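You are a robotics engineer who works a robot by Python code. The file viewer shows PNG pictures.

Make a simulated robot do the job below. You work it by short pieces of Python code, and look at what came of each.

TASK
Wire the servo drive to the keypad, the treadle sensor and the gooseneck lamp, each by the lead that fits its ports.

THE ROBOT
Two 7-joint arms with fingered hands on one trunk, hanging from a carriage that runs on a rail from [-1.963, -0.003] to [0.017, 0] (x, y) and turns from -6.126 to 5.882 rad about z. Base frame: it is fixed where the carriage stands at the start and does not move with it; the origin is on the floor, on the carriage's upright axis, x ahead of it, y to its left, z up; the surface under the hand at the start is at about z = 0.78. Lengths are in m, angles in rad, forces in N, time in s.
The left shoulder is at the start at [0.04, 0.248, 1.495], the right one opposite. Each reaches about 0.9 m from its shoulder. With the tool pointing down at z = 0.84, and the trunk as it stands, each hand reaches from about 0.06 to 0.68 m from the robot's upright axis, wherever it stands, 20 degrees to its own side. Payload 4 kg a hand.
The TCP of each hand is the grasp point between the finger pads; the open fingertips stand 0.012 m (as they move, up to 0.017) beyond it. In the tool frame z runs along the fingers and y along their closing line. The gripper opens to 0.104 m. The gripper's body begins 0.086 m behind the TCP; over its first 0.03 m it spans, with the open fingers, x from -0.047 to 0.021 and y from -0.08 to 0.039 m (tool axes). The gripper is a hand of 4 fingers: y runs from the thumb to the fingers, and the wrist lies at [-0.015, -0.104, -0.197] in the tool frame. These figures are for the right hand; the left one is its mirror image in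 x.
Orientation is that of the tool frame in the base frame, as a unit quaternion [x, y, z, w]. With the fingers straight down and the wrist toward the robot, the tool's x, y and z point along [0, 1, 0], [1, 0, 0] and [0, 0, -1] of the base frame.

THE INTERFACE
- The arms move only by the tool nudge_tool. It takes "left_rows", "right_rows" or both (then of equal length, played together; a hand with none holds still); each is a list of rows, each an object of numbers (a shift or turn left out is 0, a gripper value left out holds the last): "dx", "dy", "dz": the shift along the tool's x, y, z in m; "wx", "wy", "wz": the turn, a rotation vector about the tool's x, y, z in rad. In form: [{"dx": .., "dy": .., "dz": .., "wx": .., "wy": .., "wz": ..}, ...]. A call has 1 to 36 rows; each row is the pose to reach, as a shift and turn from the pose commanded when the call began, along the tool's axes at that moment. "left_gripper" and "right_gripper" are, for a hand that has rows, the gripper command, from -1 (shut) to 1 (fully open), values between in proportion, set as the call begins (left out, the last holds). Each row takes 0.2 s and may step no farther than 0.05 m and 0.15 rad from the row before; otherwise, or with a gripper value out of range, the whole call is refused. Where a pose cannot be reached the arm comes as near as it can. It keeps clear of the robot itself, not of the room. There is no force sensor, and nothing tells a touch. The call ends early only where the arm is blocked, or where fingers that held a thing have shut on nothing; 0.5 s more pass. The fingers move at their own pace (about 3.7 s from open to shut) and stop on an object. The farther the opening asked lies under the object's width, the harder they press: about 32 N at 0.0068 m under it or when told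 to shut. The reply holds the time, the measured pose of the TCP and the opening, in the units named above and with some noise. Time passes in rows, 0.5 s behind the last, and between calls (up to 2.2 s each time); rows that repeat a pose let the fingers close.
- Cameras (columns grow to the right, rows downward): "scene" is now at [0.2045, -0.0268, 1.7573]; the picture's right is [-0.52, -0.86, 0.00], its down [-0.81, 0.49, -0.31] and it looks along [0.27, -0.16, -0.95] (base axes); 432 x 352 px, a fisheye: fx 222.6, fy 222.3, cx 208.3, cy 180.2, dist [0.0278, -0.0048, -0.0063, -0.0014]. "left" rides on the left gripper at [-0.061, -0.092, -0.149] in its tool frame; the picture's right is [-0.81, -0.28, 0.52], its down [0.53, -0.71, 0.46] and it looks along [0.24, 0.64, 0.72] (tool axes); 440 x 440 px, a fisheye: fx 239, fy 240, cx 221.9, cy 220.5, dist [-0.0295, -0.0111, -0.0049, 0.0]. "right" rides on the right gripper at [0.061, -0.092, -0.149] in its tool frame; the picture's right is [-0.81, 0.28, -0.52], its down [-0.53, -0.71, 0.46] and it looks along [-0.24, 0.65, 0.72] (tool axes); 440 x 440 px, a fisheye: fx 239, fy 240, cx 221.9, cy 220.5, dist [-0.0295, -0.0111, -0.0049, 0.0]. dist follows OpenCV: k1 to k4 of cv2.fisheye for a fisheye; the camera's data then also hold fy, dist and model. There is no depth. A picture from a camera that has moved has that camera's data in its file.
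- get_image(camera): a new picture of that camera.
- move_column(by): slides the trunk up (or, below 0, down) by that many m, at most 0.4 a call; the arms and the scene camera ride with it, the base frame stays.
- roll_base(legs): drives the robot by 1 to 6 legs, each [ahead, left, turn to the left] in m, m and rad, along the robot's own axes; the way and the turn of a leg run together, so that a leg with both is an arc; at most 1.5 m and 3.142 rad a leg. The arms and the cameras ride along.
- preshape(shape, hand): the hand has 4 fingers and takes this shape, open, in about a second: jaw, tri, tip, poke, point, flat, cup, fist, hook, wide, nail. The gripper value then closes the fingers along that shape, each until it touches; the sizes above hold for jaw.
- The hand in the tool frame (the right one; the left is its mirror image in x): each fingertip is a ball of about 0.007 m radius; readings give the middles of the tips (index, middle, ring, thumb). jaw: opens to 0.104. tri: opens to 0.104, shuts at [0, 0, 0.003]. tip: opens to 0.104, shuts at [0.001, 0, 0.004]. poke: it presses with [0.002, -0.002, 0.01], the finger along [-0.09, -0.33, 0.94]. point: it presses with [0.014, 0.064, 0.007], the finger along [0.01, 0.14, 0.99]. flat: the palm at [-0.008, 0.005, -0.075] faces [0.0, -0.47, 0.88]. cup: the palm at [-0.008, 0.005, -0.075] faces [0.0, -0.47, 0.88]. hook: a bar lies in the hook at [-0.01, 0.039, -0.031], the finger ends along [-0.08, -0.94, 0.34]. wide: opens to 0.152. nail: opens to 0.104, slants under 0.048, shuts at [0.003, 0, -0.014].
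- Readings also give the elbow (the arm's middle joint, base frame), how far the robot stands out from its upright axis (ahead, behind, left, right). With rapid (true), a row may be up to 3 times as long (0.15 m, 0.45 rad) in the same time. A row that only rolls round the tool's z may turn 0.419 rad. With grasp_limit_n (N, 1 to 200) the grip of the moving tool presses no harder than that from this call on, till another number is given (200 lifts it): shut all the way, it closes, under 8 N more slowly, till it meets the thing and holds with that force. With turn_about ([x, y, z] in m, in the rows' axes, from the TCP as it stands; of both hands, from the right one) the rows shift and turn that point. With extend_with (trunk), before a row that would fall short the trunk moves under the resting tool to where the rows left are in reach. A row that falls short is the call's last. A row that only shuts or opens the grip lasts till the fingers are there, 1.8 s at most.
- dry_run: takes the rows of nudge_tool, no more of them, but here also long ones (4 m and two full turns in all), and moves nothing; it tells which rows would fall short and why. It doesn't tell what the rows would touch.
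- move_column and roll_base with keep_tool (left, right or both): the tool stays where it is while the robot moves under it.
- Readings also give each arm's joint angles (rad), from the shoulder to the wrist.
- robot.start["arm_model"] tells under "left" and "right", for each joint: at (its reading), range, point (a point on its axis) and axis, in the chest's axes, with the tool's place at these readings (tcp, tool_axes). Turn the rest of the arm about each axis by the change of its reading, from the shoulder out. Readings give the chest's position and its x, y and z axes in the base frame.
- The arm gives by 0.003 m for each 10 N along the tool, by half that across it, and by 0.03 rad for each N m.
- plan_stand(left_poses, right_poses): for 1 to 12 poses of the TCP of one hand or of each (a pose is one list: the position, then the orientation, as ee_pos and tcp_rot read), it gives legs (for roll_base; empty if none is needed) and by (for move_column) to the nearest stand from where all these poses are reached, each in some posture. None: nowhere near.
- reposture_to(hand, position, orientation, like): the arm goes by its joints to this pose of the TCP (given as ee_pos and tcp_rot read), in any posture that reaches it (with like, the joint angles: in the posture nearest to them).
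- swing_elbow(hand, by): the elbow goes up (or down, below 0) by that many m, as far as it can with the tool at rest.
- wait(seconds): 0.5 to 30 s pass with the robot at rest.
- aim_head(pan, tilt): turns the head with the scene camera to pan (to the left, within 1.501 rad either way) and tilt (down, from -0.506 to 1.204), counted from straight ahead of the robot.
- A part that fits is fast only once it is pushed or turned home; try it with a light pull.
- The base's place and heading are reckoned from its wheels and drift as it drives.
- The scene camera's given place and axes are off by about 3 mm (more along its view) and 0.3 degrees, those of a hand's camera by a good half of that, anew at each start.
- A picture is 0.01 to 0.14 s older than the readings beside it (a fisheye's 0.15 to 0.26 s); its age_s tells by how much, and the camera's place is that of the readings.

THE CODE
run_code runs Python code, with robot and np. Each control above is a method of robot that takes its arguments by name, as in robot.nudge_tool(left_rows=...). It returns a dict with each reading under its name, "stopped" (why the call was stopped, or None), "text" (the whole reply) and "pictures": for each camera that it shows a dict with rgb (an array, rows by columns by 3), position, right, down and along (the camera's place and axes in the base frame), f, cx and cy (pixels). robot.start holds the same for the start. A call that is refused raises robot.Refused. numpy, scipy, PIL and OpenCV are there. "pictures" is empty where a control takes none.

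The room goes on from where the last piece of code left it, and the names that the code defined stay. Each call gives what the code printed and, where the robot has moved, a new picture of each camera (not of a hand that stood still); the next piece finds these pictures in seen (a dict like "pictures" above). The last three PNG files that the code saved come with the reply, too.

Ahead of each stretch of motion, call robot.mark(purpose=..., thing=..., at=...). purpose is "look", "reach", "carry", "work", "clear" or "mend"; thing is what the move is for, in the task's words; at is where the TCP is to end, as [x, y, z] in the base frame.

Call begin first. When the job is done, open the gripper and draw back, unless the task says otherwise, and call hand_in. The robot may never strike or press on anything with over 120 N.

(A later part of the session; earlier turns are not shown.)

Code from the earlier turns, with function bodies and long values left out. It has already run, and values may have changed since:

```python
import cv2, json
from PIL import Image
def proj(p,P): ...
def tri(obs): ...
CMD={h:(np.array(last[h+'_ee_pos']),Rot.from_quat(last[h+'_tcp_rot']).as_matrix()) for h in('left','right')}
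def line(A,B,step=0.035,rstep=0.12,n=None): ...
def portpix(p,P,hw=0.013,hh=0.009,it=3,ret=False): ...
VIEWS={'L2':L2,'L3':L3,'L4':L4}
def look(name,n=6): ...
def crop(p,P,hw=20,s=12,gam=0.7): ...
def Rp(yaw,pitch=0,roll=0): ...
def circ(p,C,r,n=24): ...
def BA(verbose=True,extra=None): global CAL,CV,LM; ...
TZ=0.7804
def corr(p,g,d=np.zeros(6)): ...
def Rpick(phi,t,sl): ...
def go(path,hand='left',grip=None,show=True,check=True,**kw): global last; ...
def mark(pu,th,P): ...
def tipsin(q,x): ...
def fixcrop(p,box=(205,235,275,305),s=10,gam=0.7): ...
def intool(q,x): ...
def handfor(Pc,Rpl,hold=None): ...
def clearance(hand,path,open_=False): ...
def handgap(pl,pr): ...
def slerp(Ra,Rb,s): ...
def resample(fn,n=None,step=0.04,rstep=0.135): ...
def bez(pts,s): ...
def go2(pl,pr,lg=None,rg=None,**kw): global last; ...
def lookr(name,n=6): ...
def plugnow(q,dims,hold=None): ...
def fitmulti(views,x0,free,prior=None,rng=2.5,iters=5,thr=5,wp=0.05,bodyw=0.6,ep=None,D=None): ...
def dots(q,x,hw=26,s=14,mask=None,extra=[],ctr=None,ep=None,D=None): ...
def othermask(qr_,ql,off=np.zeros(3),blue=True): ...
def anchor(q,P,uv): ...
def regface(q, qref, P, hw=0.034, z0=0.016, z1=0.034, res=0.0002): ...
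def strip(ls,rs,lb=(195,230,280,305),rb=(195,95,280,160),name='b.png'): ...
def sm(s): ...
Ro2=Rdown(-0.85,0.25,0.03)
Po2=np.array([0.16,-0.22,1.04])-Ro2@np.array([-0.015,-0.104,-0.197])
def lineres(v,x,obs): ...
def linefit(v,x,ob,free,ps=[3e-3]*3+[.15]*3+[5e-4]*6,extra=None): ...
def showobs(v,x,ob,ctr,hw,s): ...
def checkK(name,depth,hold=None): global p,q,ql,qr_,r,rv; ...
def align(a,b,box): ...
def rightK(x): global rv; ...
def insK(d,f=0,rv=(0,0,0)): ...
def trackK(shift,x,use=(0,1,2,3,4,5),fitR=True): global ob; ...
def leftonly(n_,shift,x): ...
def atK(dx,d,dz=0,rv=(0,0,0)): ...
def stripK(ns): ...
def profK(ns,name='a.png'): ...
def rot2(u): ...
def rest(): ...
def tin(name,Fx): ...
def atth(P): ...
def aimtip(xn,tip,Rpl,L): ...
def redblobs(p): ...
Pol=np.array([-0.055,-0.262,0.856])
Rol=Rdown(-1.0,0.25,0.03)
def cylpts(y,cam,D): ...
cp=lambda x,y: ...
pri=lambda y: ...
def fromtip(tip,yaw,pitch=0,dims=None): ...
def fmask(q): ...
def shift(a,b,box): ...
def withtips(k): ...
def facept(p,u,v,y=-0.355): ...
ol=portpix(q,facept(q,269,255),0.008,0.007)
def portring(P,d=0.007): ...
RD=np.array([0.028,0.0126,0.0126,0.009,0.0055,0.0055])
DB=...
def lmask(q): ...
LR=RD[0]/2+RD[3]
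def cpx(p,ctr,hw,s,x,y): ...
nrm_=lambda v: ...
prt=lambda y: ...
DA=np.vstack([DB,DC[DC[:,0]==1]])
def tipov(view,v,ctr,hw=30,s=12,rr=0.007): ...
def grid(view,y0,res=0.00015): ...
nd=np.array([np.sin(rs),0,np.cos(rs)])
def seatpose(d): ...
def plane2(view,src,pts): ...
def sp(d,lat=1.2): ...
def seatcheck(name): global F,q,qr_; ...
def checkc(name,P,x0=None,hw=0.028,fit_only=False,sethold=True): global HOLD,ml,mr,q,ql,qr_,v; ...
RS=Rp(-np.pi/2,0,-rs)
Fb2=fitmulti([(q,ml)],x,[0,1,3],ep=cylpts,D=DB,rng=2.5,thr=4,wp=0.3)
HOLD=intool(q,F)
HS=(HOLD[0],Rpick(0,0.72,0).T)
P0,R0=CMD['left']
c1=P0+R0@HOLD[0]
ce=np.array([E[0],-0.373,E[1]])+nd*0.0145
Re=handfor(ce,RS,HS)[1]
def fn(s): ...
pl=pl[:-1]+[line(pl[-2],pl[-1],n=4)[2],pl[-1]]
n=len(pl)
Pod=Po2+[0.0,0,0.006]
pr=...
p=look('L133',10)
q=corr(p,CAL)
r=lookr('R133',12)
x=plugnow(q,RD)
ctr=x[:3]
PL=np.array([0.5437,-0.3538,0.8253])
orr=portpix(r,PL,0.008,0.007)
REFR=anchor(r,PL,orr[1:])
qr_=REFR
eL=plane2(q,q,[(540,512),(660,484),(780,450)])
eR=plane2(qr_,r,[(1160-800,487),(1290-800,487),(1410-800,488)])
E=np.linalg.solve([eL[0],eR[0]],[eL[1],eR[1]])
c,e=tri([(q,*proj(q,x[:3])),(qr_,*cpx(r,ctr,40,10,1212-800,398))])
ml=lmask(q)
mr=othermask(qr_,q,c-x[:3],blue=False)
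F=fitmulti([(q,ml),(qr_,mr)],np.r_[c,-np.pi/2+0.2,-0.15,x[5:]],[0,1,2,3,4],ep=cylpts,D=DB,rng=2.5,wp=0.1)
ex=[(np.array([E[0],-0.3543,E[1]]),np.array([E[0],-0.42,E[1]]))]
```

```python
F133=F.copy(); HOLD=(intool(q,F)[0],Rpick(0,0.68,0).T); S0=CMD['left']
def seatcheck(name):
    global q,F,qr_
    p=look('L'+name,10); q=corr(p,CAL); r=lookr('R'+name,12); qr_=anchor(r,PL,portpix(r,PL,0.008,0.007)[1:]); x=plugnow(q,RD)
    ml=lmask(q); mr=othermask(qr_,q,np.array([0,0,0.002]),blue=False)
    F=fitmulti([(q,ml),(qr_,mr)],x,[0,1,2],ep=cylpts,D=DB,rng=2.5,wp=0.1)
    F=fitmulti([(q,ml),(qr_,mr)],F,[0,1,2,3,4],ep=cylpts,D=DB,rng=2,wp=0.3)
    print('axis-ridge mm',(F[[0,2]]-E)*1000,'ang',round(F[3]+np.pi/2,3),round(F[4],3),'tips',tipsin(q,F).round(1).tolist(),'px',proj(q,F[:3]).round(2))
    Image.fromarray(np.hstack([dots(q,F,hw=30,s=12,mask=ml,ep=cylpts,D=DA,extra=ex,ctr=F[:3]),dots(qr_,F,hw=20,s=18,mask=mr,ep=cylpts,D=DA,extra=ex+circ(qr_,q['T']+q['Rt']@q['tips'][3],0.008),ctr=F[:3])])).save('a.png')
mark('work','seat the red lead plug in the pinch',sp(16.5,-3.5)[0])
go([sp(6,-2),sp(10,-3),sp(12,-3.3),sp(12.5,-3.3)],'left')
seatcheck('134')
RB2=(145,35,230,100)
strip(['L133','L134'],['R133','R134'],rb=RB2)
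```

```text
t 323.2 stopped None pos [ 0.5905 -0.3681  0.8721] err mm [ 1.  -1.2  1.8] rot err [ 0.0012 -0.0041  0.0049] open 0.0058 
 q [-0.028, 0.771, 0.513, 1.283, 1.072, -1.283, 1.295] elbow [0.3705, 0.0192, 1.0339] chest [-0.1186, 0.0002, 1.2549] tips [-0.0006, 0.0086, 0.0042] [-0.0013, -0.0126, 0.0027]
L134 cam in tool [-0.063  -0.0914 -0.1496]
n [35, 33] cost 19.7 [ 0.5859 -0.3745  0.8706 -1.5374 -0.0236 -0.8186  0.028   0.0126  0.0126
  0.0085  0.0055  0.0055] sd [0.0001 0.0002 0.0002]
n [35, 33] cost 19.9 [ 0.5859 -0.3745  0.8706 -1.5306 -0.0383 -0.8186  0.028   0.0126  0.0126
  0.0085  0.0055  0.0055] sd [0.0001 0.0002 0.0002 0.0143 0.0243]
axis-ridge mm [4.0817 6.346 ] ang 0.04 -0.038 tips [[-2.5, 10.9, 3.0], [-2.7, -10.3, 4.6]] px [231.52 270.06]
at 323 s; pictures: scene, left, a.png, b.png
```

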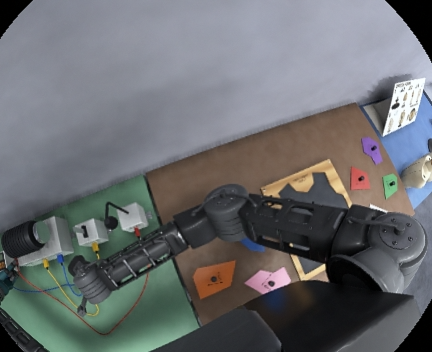

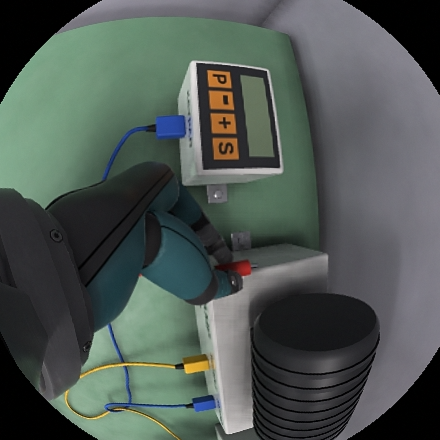

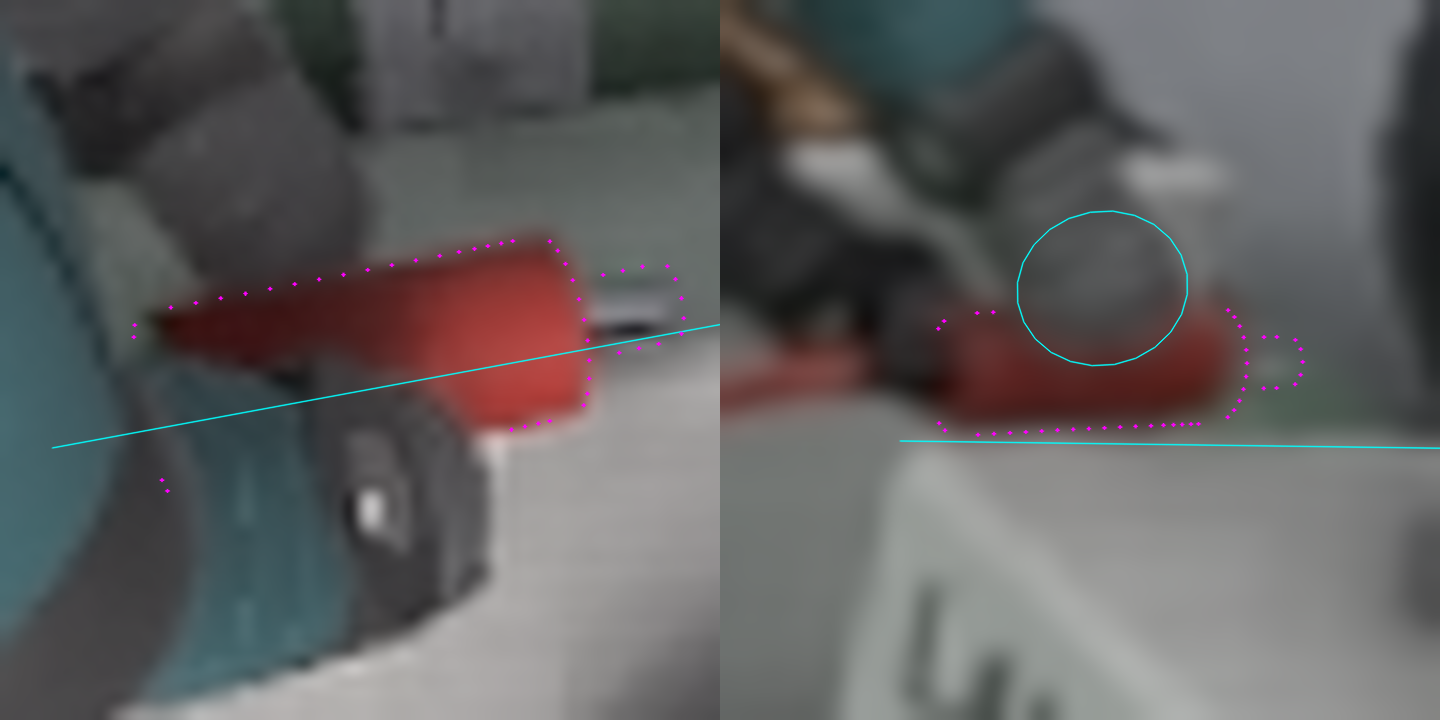

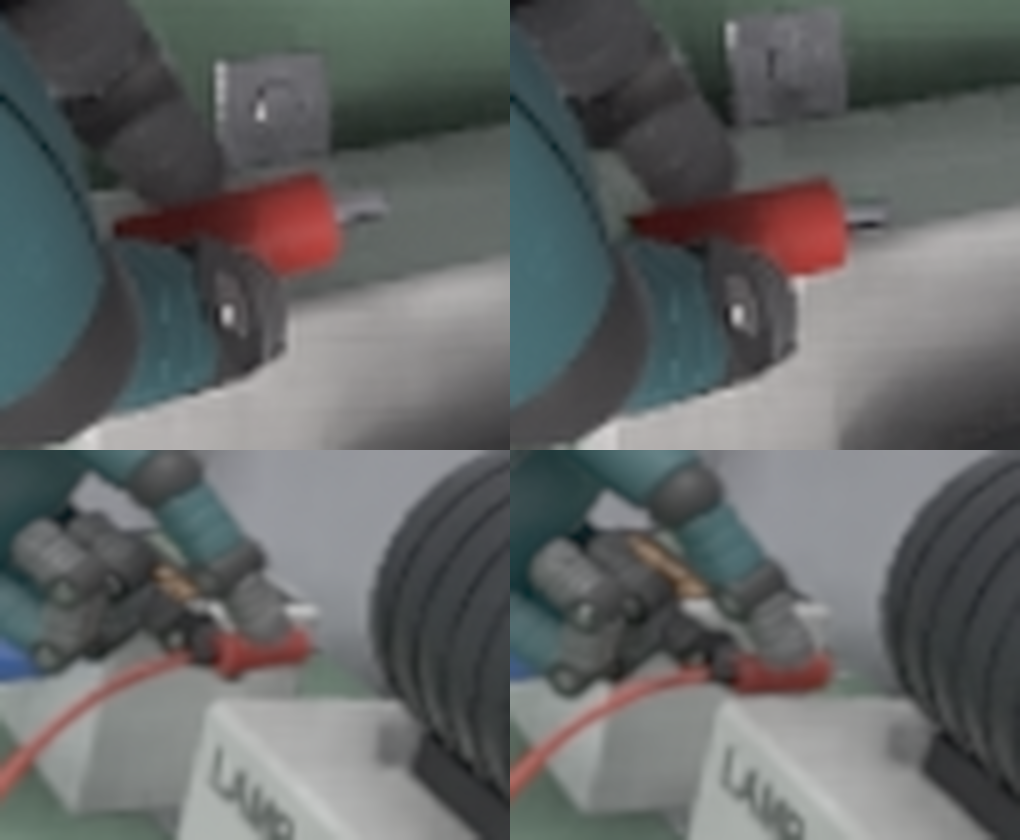

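```python
HOLD=(intool(q,F)[0]-0.0035*np.array([0.66,0,0.75]),Rpick(0,0.72,0).T)
go([sp(13.8,-2.4),sp(15.4,-2.2),sp(17,-2.2),sp(18.1,-2.2),sp(18.2,-2.2)],'left',grip=-1,grasp_limit_n=2.5)
seatcheck('135')
strip(['L117','L134','L135'],['R133','R134','R135'],rb=RB2)
```

```text
t 324.5 stopped None pos [ 0.5893 -0.3666  0.8699] err mm [3.3 0.3 4.3] rot err [ 0.0008 -0.0002  0.002 ] open 0.0072 
 q [-0.033, 0.763, 0.511, 1.286, 1.07, -1.276, 1.293] elbow [0.3676, 0.0234, 1.0296] chest [-0.1187, 0.0002, 1.2549] tips [-0.0005, 0.0083, 0.0037] [-0.0024, -0.0158, 0.0025]
L135 cam in tool [-0.063  -0.0912 -0.1455]
n [36, 33] cost 20.8 [ 0.5851 -0.3753  0.8711 -1.5686  0.0005 -0.821   0.028   0.0126  0.0126
  0.0085  0.0055  0.0055] sd [0.0001 0.0002 0.0002]
n [36, 33] cost 20.0 [ 0.5851 -0.3753  0.871  -1.5617 -0.0513 -0.821   0.028   0.0126  0.0126
  0.0085  0.0055  0.0055] sd [0.0001 0.0002 0.0002 0.0143 0.0253]
axis-ridge mm [3.3018 6.7608] ang 0.009 -0.051 tips [[-3.3, 12.3, -0.9], [-1.8, -11.8, 1.2]] px [233.   269.15]
at 324 s; pictures: scene, left, a.png, b.png
```

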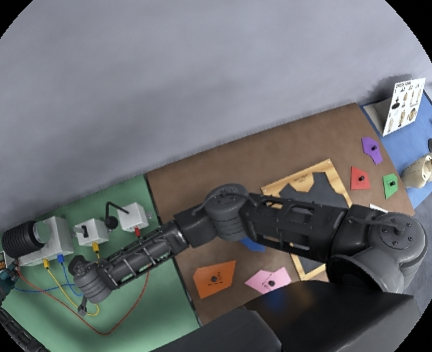

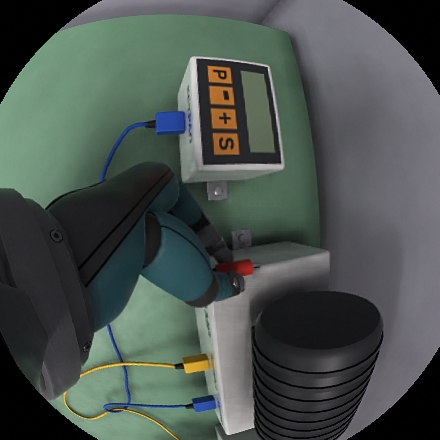

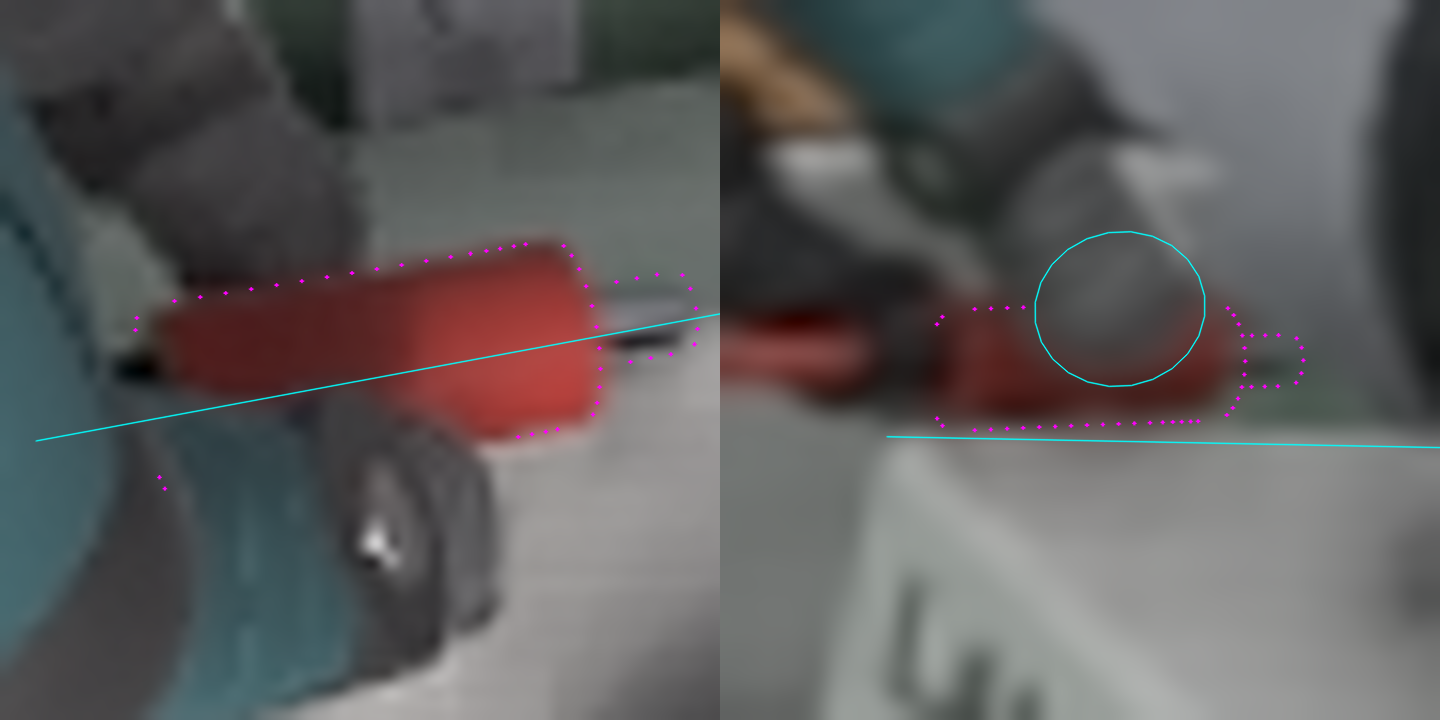

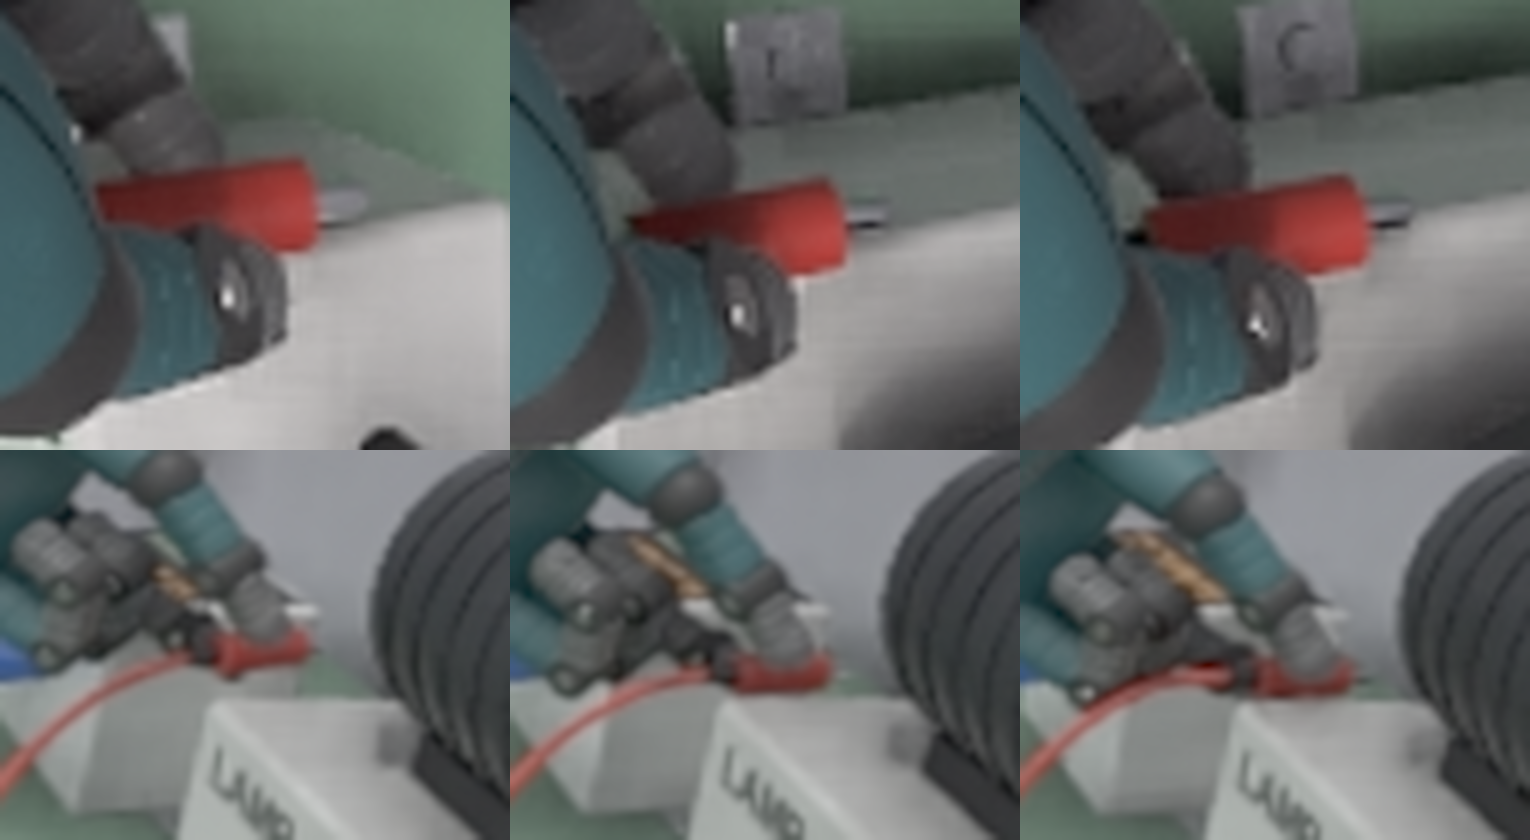

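```python
HOLD=intool(q,F); F135=F.copy()
go([sp(17.5,-2.0),sp(16,-1.8),sp(13,-1.8),sp(9.5,-1.8),sp(9,-1.8)],'left',grip=-1,grasp_limit_n=13)
HOLD=(HOLD[0]+[0,0.001,0],HOLD[1])
seatcheck('136')
strip(['L118','L135','L136'],['R133','R135','R136'],rb=RB2)
```

```text
t 325.9 stopped None pos [ 0.5941 -0.3668  0.8739] err mm [1.1 0.1 2.3] rot err [ 0.0022 -0.0026  0.0039] open 0.0068 
 q [-0.031, 0.791, 0.503, 1.272, 1.091, -1.278, 1.295] elbow [0.3715, 0.023, 1.0362] chest [-0.1196, 0.0002, 1.2539] tips [-0.0004, 0.0097, 0.0047] [-0.001, -0.0134, 0.0027]
L136 cam in tool [-0.0617 -0.0915 -0.1483]
n [33, 27] cost 16.6 [ 0.591  -0.3722  0.8747 -1.5608 -0.0465 -0.821   0.028   0.0126  0.0126
  0.0085  0.0055  0.0055] sd [0.0001 0.0002 0.0003]
n [33, 25] cost 10.1 [ 0.5913 -0.3723  0.8744 -1.5993 -0.1123 -0.821   0.028   0.0126  0.0126
  0.0085  0.0055  0.0055] sd [0.0002 0.0002 0.0003 0.0179 0.0375]
axis-ridge mm [ 9.4625 10.1518] ang -0.028 -0.112 tips [[-3.1, 11.7, -1.6], [-1.4, -11.4, 0.2]] px [231.59 267.43]
at 326 s; pictures: scene, left, a.png, b.png
```

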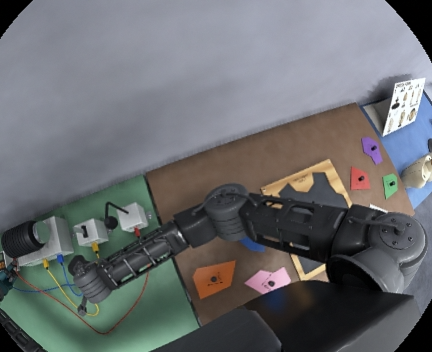

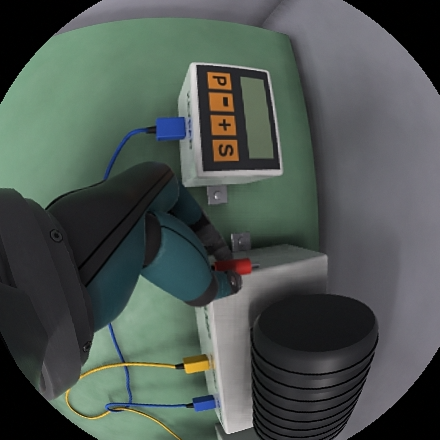

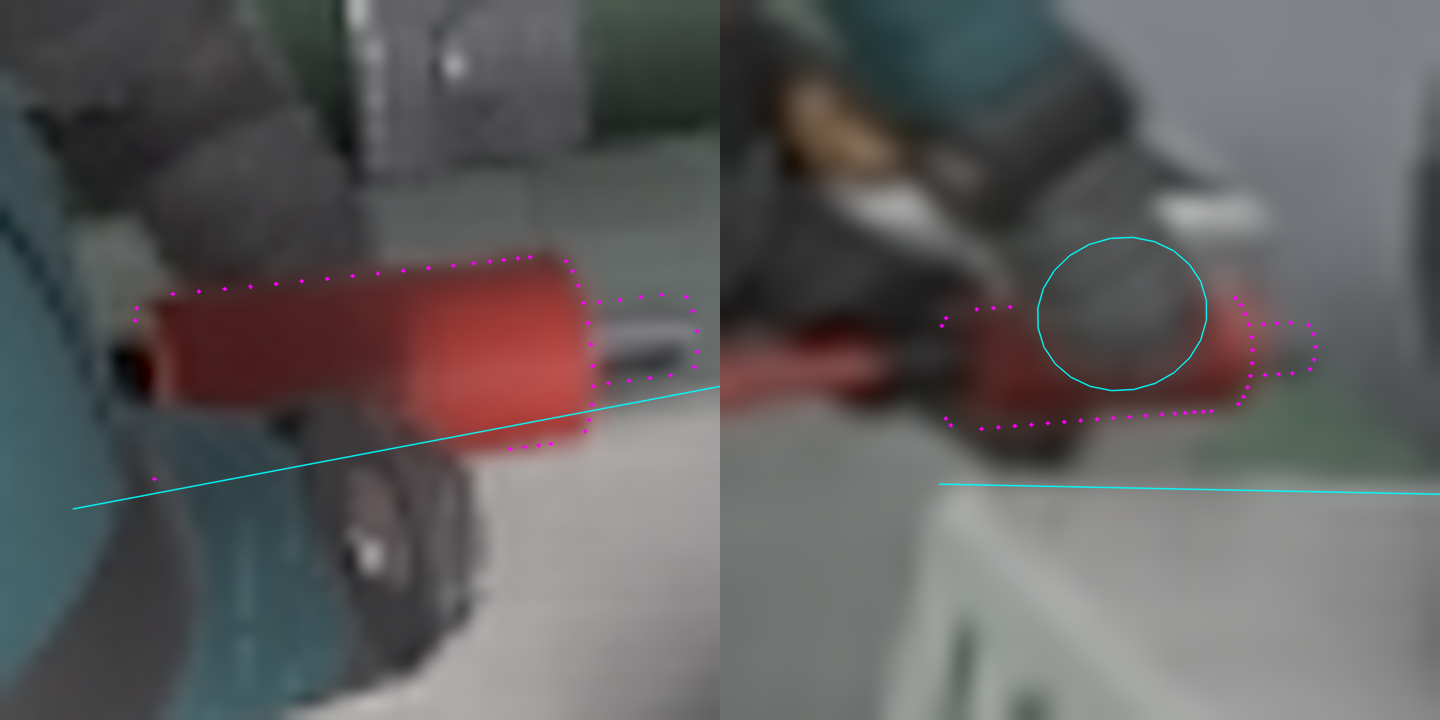

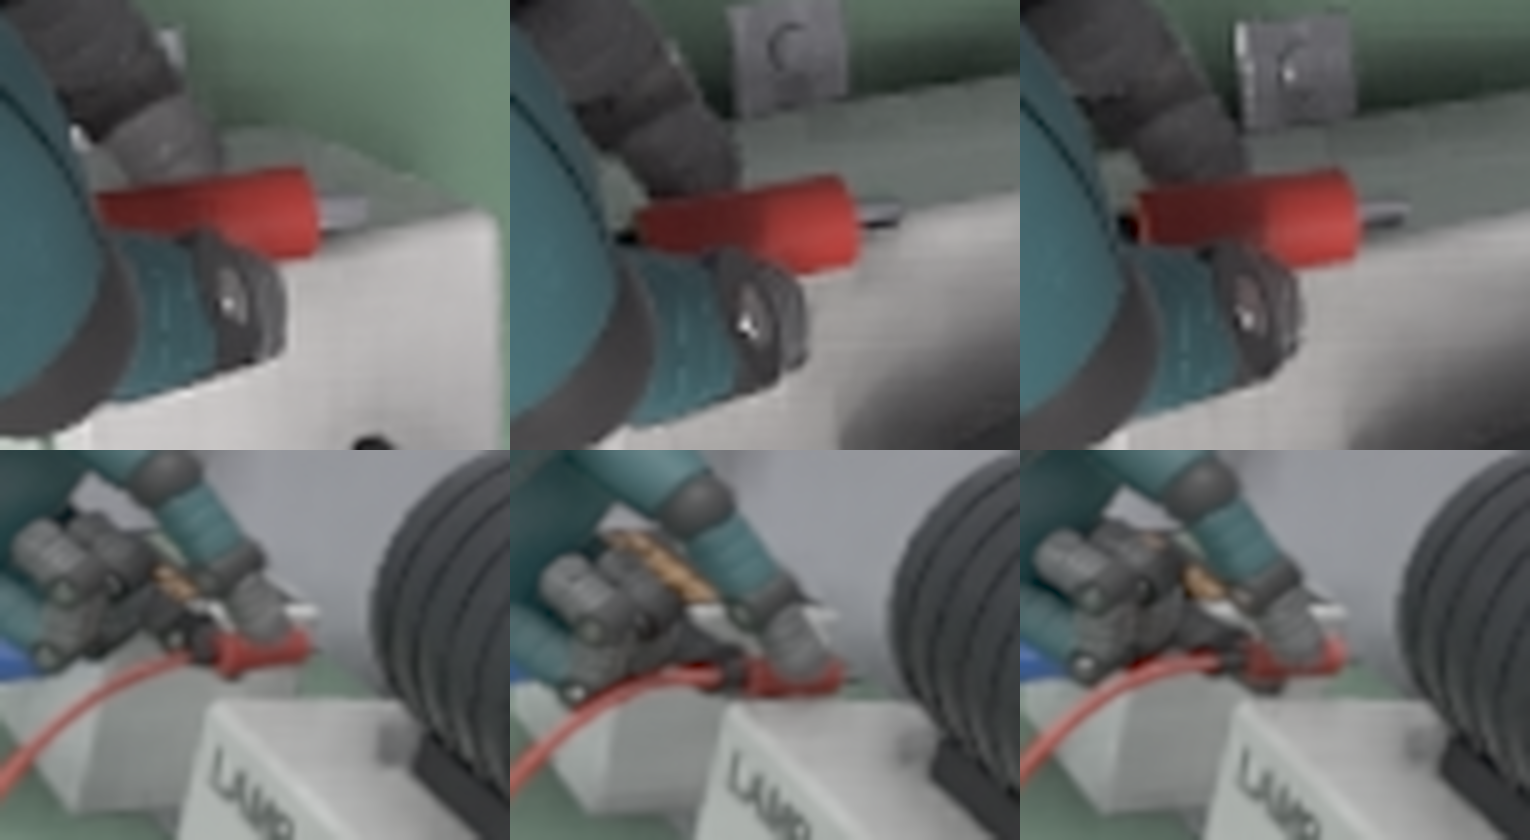

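```python
ims=[]
for k in('L118','L122','L133','L136'):
    im=np.asarray(VIEWS[k]['rgb'],np.float32)[232:296,200:256]; im=im/np.percentile(im[8:24,14:28],90)*140
    im=cv2.resize(np.clip(im,0,255),None,fx=9,fy=9,interpolation=cv2.INTER_CUBIC).clip(0,255).astype(np.uint8)
    for y_ in range(0,576,36): im[y_,::6]=(255,255,0)
    ims.append(im)
Image.fromarray(np.hstack(ims)).save('b.png')
```

```text
at 326 s; pictures: none, as the robot has not moved
```

```python
Image.fromarray(np.hstack(ims)).resize((1800,514),Image.LANCZOS).save('cmp.png'); import os; print(os.path.abspath('cmp.png'))
```

```text
/workdir/runs/start0/cmp.png
at 326 s; pictures: cmp.png
```

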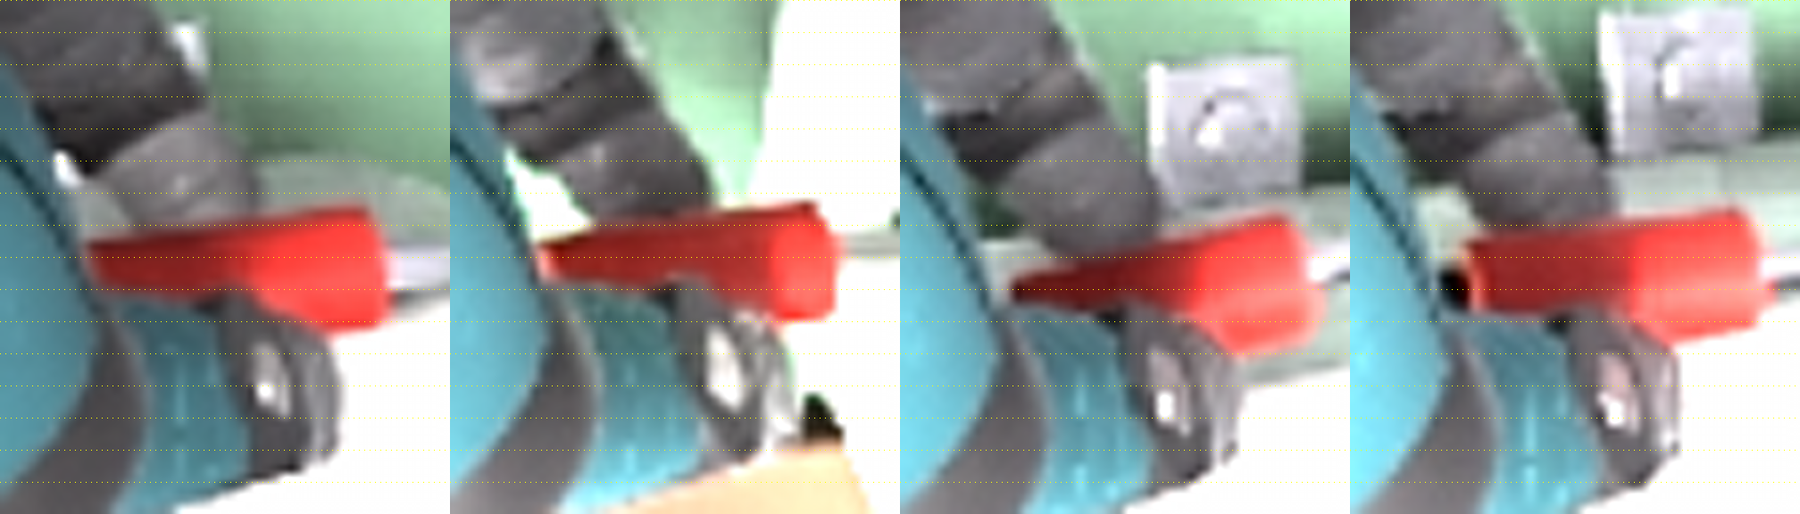

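```python
HOLD=intool(q,F); F136=F.copy()
P0,R0=CMD['left']; c1=P0+R0@HOLD[0]; RLa=Rp(-np.pi/2,0,-1.3); cst=PL+[0,LR+0.013,0.002]
T1=handfor(cst,RLa)
def fn(s):
    c=bez([c1,c1+[0.008,0.055,0.008],[0.57,-0.292,0.85],cst+[0,0.02,0.004],cst],s); Rm=slerp(R0,T1[1],sm((s-0.15)/0.7)); return (c-Rm@HOLD[0],Rm)
pl=resample(fn,step=0.015,rstep=0.1); pl=pl[:-1]+[line(pl[-2],pl[-1],n=8)[6],pl[-1]]
tipd=[np.linalg.norm((lambda t:t-np.clip(t,[0.35,-0.48,0.78],[0.583,-0.3538,0.8655]))(P+Rm@(HOLD[0]+HOLD[1][:,0]*LR))) for P,Rm in pl]; print(len(pl),np.round(tipd,3),clearance('left',pl),clearance('left',[handfor(PL+[0,0.01,0],RLa)]))
assert min(tipd)>0.008
mark('carry','red lead plug to the drive LAMP port',T1[0])
go(pl,'left',grip=-1,grasp_limit_n=16)
p=look('L137',10); q=corr(p,CAL); r=lookr('R137',16)
ol=portpix(q,PL,0.008,0.007); orr=portpix(r,PL,0.008,0.007); print(tri([ol,orr]))
Image.fromarray(np.hstack([crop(q,PL+[0,0.015,0],36,11),crop(r,PL+[0,0.015,0],36,11)])).save('c.png')
```

```text
10 [0.013 0.012 0.008 0.015 0.023 0.027 0.028 0.025 0.014 0.013] {'drive': 0.007, 'motor': 0.019, 'keypad': 0.025, 'table': 0.015} {'drive': 0.005, 'motor': 0.035, 'table': 0.013}
Traceback (most recent call last):
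  File "code245", line 8, in <module>
    assert min(tipd)>0.008
           ^^^^^^^^^^^^^^^
AssertionError
at 326 s; pictures: none, as the robot has not moved
```

```python
def fn(s):
    c=bez([c1,c1+[0.012,0.062,0.012],[0.572,-0.292,0.852],cst+[0,0.02,0.004],cst],s); Rm=slerp(R0,T1[1],sm((s-0.15)/0.7)); return (c-Rm@HOLD[0],Rm)
pl=resample(fn,step=0.015,rstep=0.1); pl=pl[:-1]+[line(pl[-2],pl[-1],n=8)[6],pl[-1]]
tipd=[np.linalg.norm((lambda t:t-np.clip(t,[0.35,-0.48,0.78],[0.583,-0.3538,0.8655]))(P+Rm@(HOLD[0]+HOLD[1][:,0]*LR))) for P,Rm in pl]; print(len(pl),np.round(tipd,3))
assert min(tipd)>0.009
mark('carry','red lead plug to the drive LAMP port',T1[0])
go(pl,'left',grip=-1,grasp_limit_n=16)
p=look('L137',10); q=corr(p,CAL); r=lookr('R137',16)
ol=portpix(q,PL,0.008,0.007); orr=portpix(r,PL,0.008,0.007); print(tri([ol,orr]))
Image.fromarray(np.hstack([crop(q,PL+[0,0.015,0],36,11),crop(r,PL+[0,0.015,0],36,11)])).save('c.png')
```

```text
11 [0.014 0.015 0.012 0.014 0.021 0.026 0.029 0.029 0.024 0.014 0.013]
t 328.6 stopped None pos [ 0.5472 -0.3146  0.827 ] err mm [ 1.3 -1.5  0.9] rot err [ 0.003  -0.0054 -0.0033] open 0.0069 
 q [0.021, 0.777, 0.499, 1.011, 1.288, -1.576, 1.286] elbow [0.3701, 0.0096, 1.034] chest [-0.1196, 0.0001, 1.254] tips [-0.0013, 0.0087, 0.0052] [-0.0008, -0.0131, 0.0029]
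L137 cam in tool [-0.061  -0.0909 -0.1486]
(array([ 0.5429, -0.3535,  0.8247]), [array([0.2, 0.1]), array([-0.1,  0. ])])
at 329 s; pictures: scene, left, c.png
```

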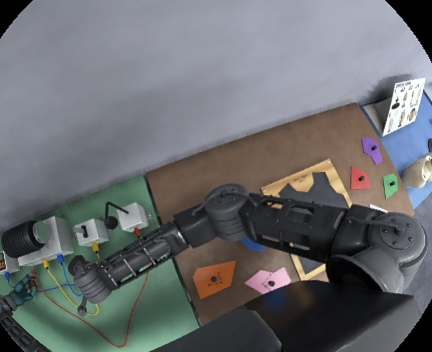

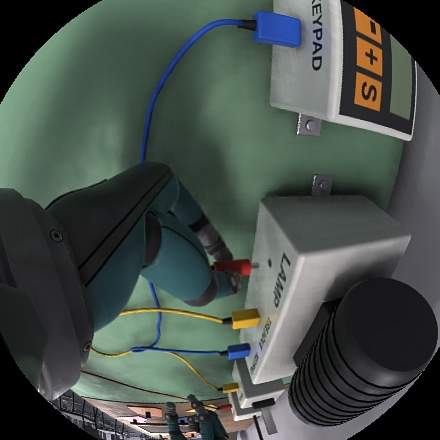

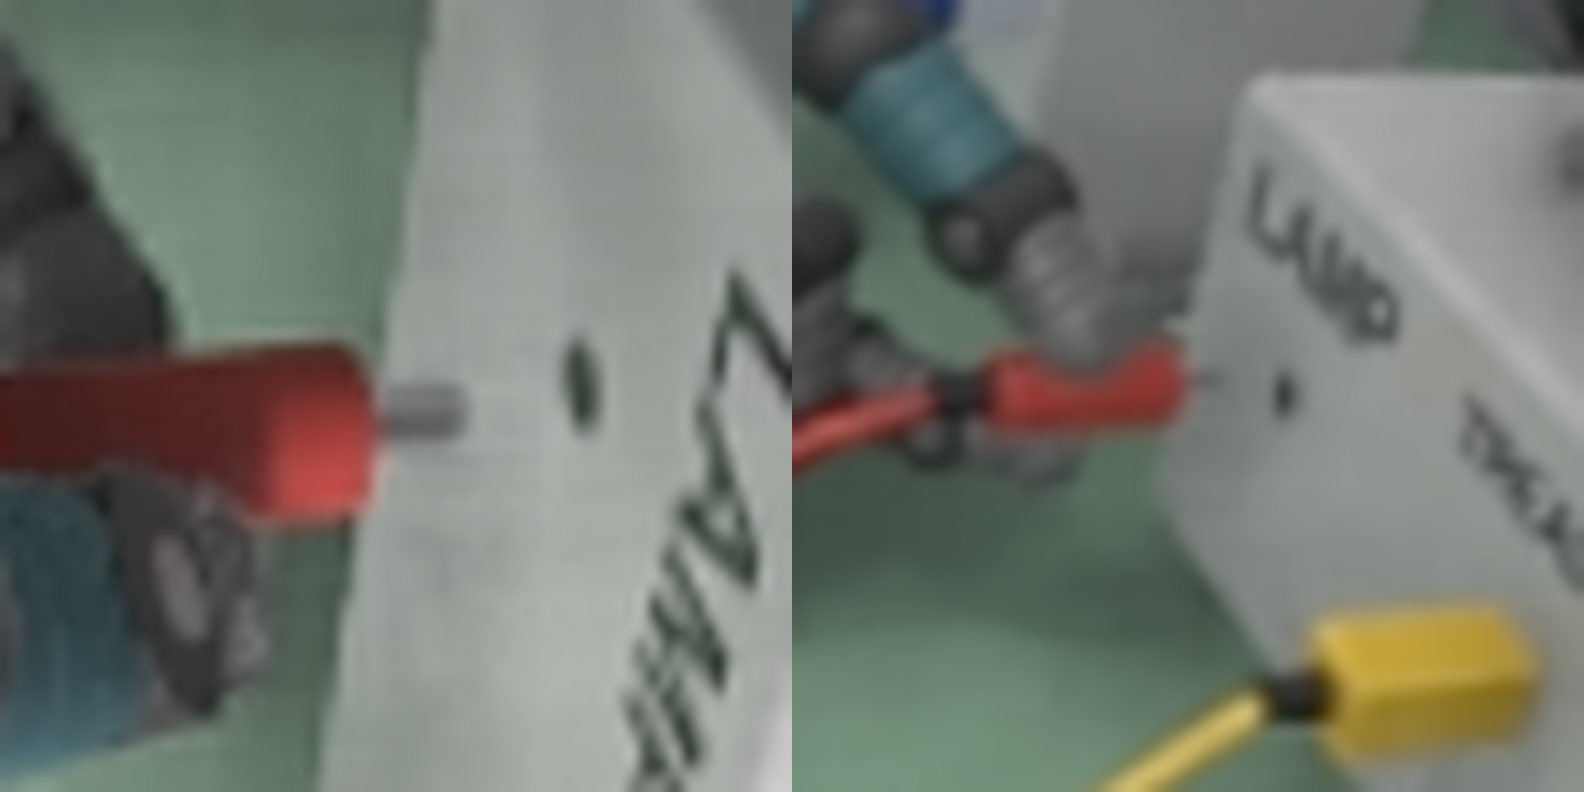

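```python
PL,_=tri([ol,orr]); REFL=anchor(q,PL,ol[1:]); REFR=anchor(r,PL,orr[1:])
ds=[]
for k in['R87','R88','R89','R90','R133','R134','R135','R136','R137']:
    rr=VIEWS[k]; a_=rr
    for _ in range(3): uv,sc=regface(a_,REFR,PL,hw=0.028); a_=anchor(a_,PL,uv)
    d=np.array(portpix(a_,PL,0.008,0.007)[1:])-uv; print(k,d.round(2),round(float(sc),2))
    if np.abs(d).max()<1: ds.append(d)
dm=np.mean(ds,0); print(dm); REFR=anchor(r,PL,np.array(orr[1:])+dm)
F,F2=checkc('137',PL,fit_only=True); F137=F2.copy()
os.replace('a.png','d.png')
```

```text
R87 [-0.02  0.05] 0.97
R88 [-0.03  0.01] 0.97
R89 [-0.88  4.49] 0.97
R90 [0.5  5.56] 0.97
R133 [-0.06 -0.04] 0.98
R134 [-0.   -0.08] 0.98
R135 [0.02 0.04] 0.99
R136 [-0.05  0.12] 0.98
R137 [-0.01  0.04] 1.0
[-0.0236  0.0174]
label match 0.998
label match 0.999
n [36, 33] cost 12.6 [ 0.5446 -0.32    0.8275 -1.5735  0.0047 -1.2947  0.028   0.0126  0.0126
  0.0085  0.0055  0.0055] sd [0.0002 0.0001 0.0002]
n [36, 33] cost 10.2 [ 0.5446 -0.32    0.8276 -1.605   0.0294 -1.2947  0.028   0.0126  0.0126
  0.0085  0.0055  0.0055] sd [0.0002 0.0001 0.0002 0.0184 0.0179]
tip-port mm [ 1.61 10.99  2.77] [ 0.94 11.03  2.23] angles [-0.034  0.029] TCP by label [ 1.4 -1.7  0.2] tips [[-1.7, 11.1, -1.1], [-1.5, -10.8, 0.3]]
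at 329 s; pictures: d.png
```

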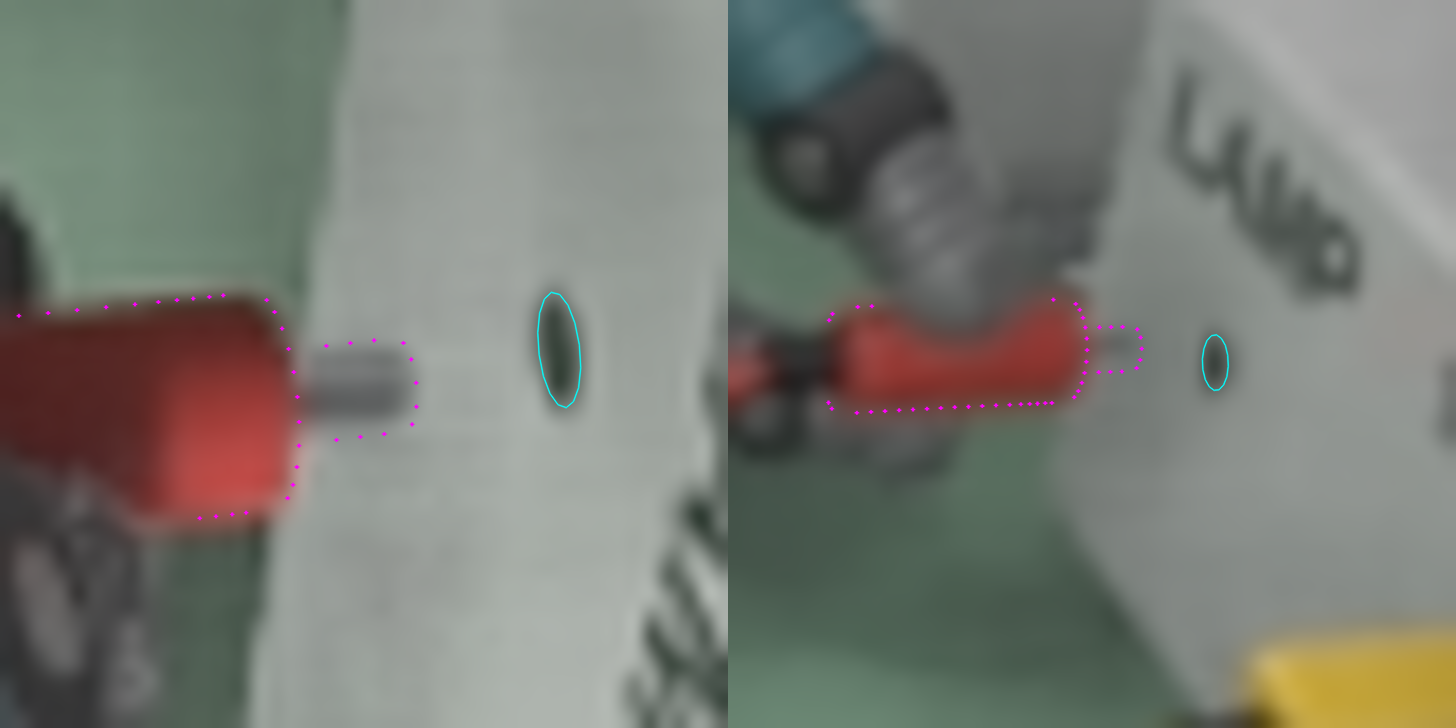

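```python
RLa=Rp(-np.pi/2-0.008,0.015,F2[5])
T1=aimtip(F2,PL+[-0.0001,0.0025,0.0001],RLa,LR); print((T1[0]-CMD['left'][0])*1000)
A0=CMD['left']; mark('carry','red lead plug to the drive LAMP port',T1[0])
go([(A0[0]+(T1[0]-A0[0])*np.array([min(1,s*1.2),s,min(1,s*1.2)]),slerp(A0[1],T1[1],min(1,s*1.25))) for s in(0.4,0.75,0.96,1)],'left')
F,F2=checkc('138',PL)
```

```text
[-1.763  -8.4579 -2.5301]
t 329.8 stopped None pos [ 0.5444 -0.3226  0.8247] err mm [ 0.3 -1.1  1.1] rot err [ 0.0014  0.0004 -0.0033] open 0.0069 
 q [0.031, 0.759, 0.501, 1.011, 1.286, -1.552, 1.302] elbow [0.3708, 0.0042, 1.0305] chest [-0.1197, -0.0001, 1.254] tips [-0.0013, 0.0087, 0.0052] [-0.0008, -0.0131, 0.0029]
L138 cam in tool [-0.0635 -0.0915 -0.1494]
label match 0.966
label match 0.992
n [36, 33] cost 9.3 [ 0.5438 -0.3272  0.8246 -1.5783  0.0103 -1.301   0.028   0.0126  0.0126
  0.0085  0.0055  0.0055] sd [0.0001 0.0001 0.0002]
n [36, 33] cost 9.1 [ 0.5437 -0.3272  0.8246 -1.5671  0.0053 -1.301   0.028   0.0126  0.0126
  0.0085  0.0055  0.0055] sd [0.0002 0.0001 0.0002 0.0181 0.0177]
tip-port mm [ 0.69  3.81 -0.34] [ 0.93  3.82 -0.21] angles [0.004 0.005] TCP by label [ 2.2 -0.5 -0.2] tips [[-1.6, 11.0, -0.9], [-1.4, -10.9, 0.5]]
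at 330 s; pictures: scene, left, a.png
```

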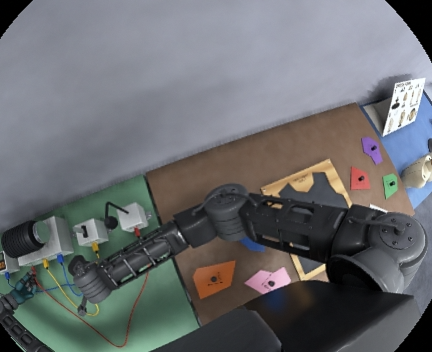

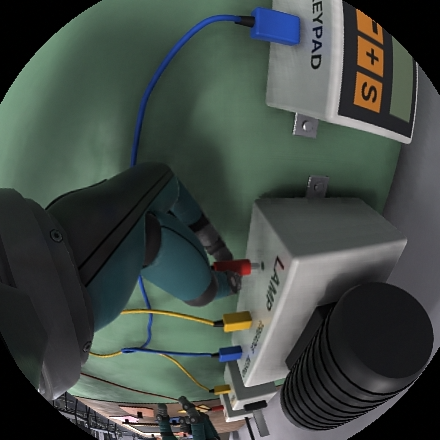

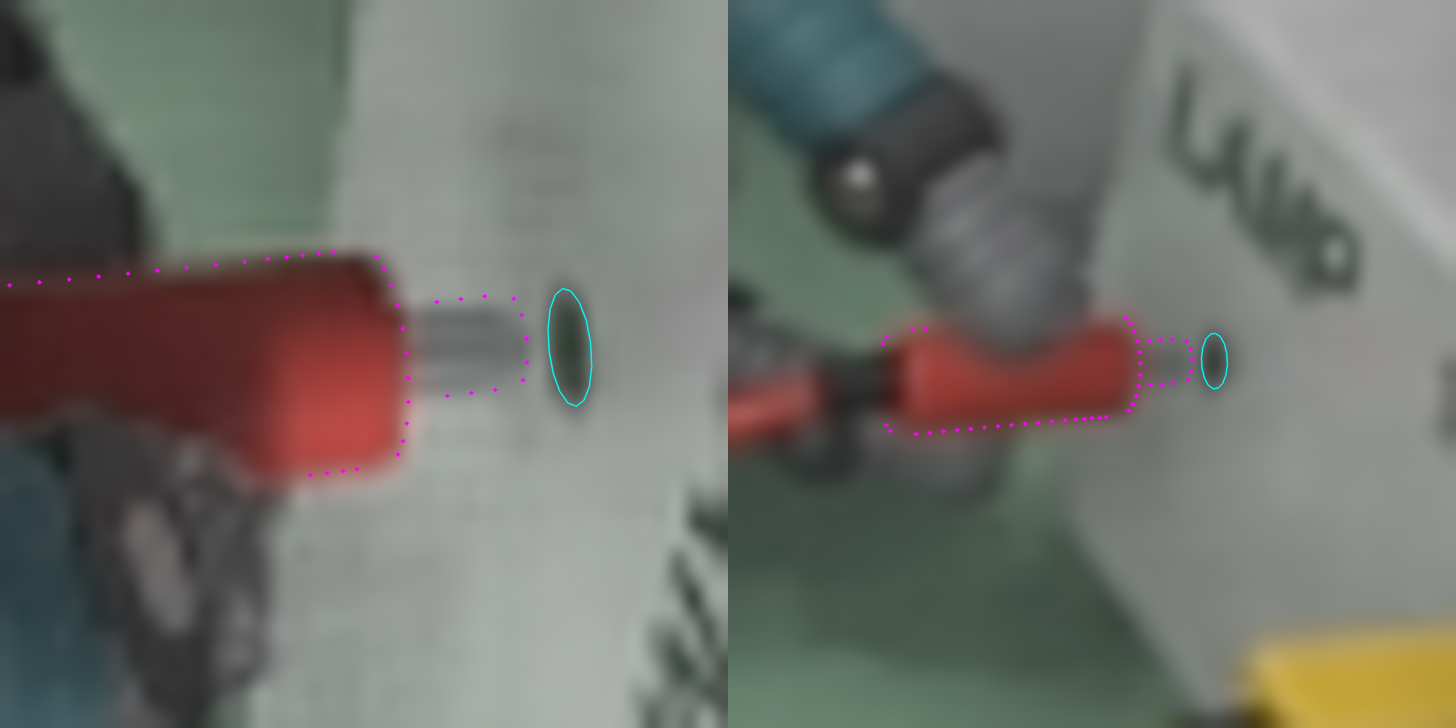

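```python
A0=CMD['left']; d=np.array([-0.0006,-0.003,0.00015])
go([(A0[0]+d*0.65,A0[1]),(A0[0]+d*0.96,A0[1]),(A0[0]+d,A0[1])],'left')
F,F2=checkc('139',PL)
```

```text
t 330.4 stopped None pos [ 0.5457 -0.3255  0.8266] err mm [ 2.2 -1.   2.8] rot err [ 0.0014  0.0004 -0.0033] open 0.0069 
 q [0.037, 0.757, 0.496, 1.009, 1.285, -1.55, 1.304] elbow [0.3671, 0.0064, 1.0286] chest [-0.1197, 0.0003, 1.254] tips [-0.0013, 0.0087, 0.0052] [-0.0008, -0.0131, 0.0029]
L139 cam in tool [-0.0594 -0.0903 -0.1483]
label match 0.96
label match 0.991
n [35, 36] cost 7.1 [ 0.5428 -0.3304  0.825  -1.5666  0.0075 -1.3     0.028   0.0126  0.0126
  0.0085  0.0055  0.0055] sd [0.0001 0.0001 0.0002]
n [35, 36] cost 7.2 [ 0.5428 -0.3304  0.825  -1.5711  0.0156 -1.3     0.028   0.0126  0.0126
  0.0085  0.0055  0.0055] sd [0.0002 0.0001 0.0002 0.018  0.0174]
tip-port mm [0.04 0.59 0.13] [-0.08  0.6  -0.04] angles [-0.     0.016] TCP by label [ 2.4 -0.4  0.7] tips [[-1.8, 10.5, -0.3], [-1.8, -11.4, 1.1]]
at 330 s; pictures: scene, a.png
```

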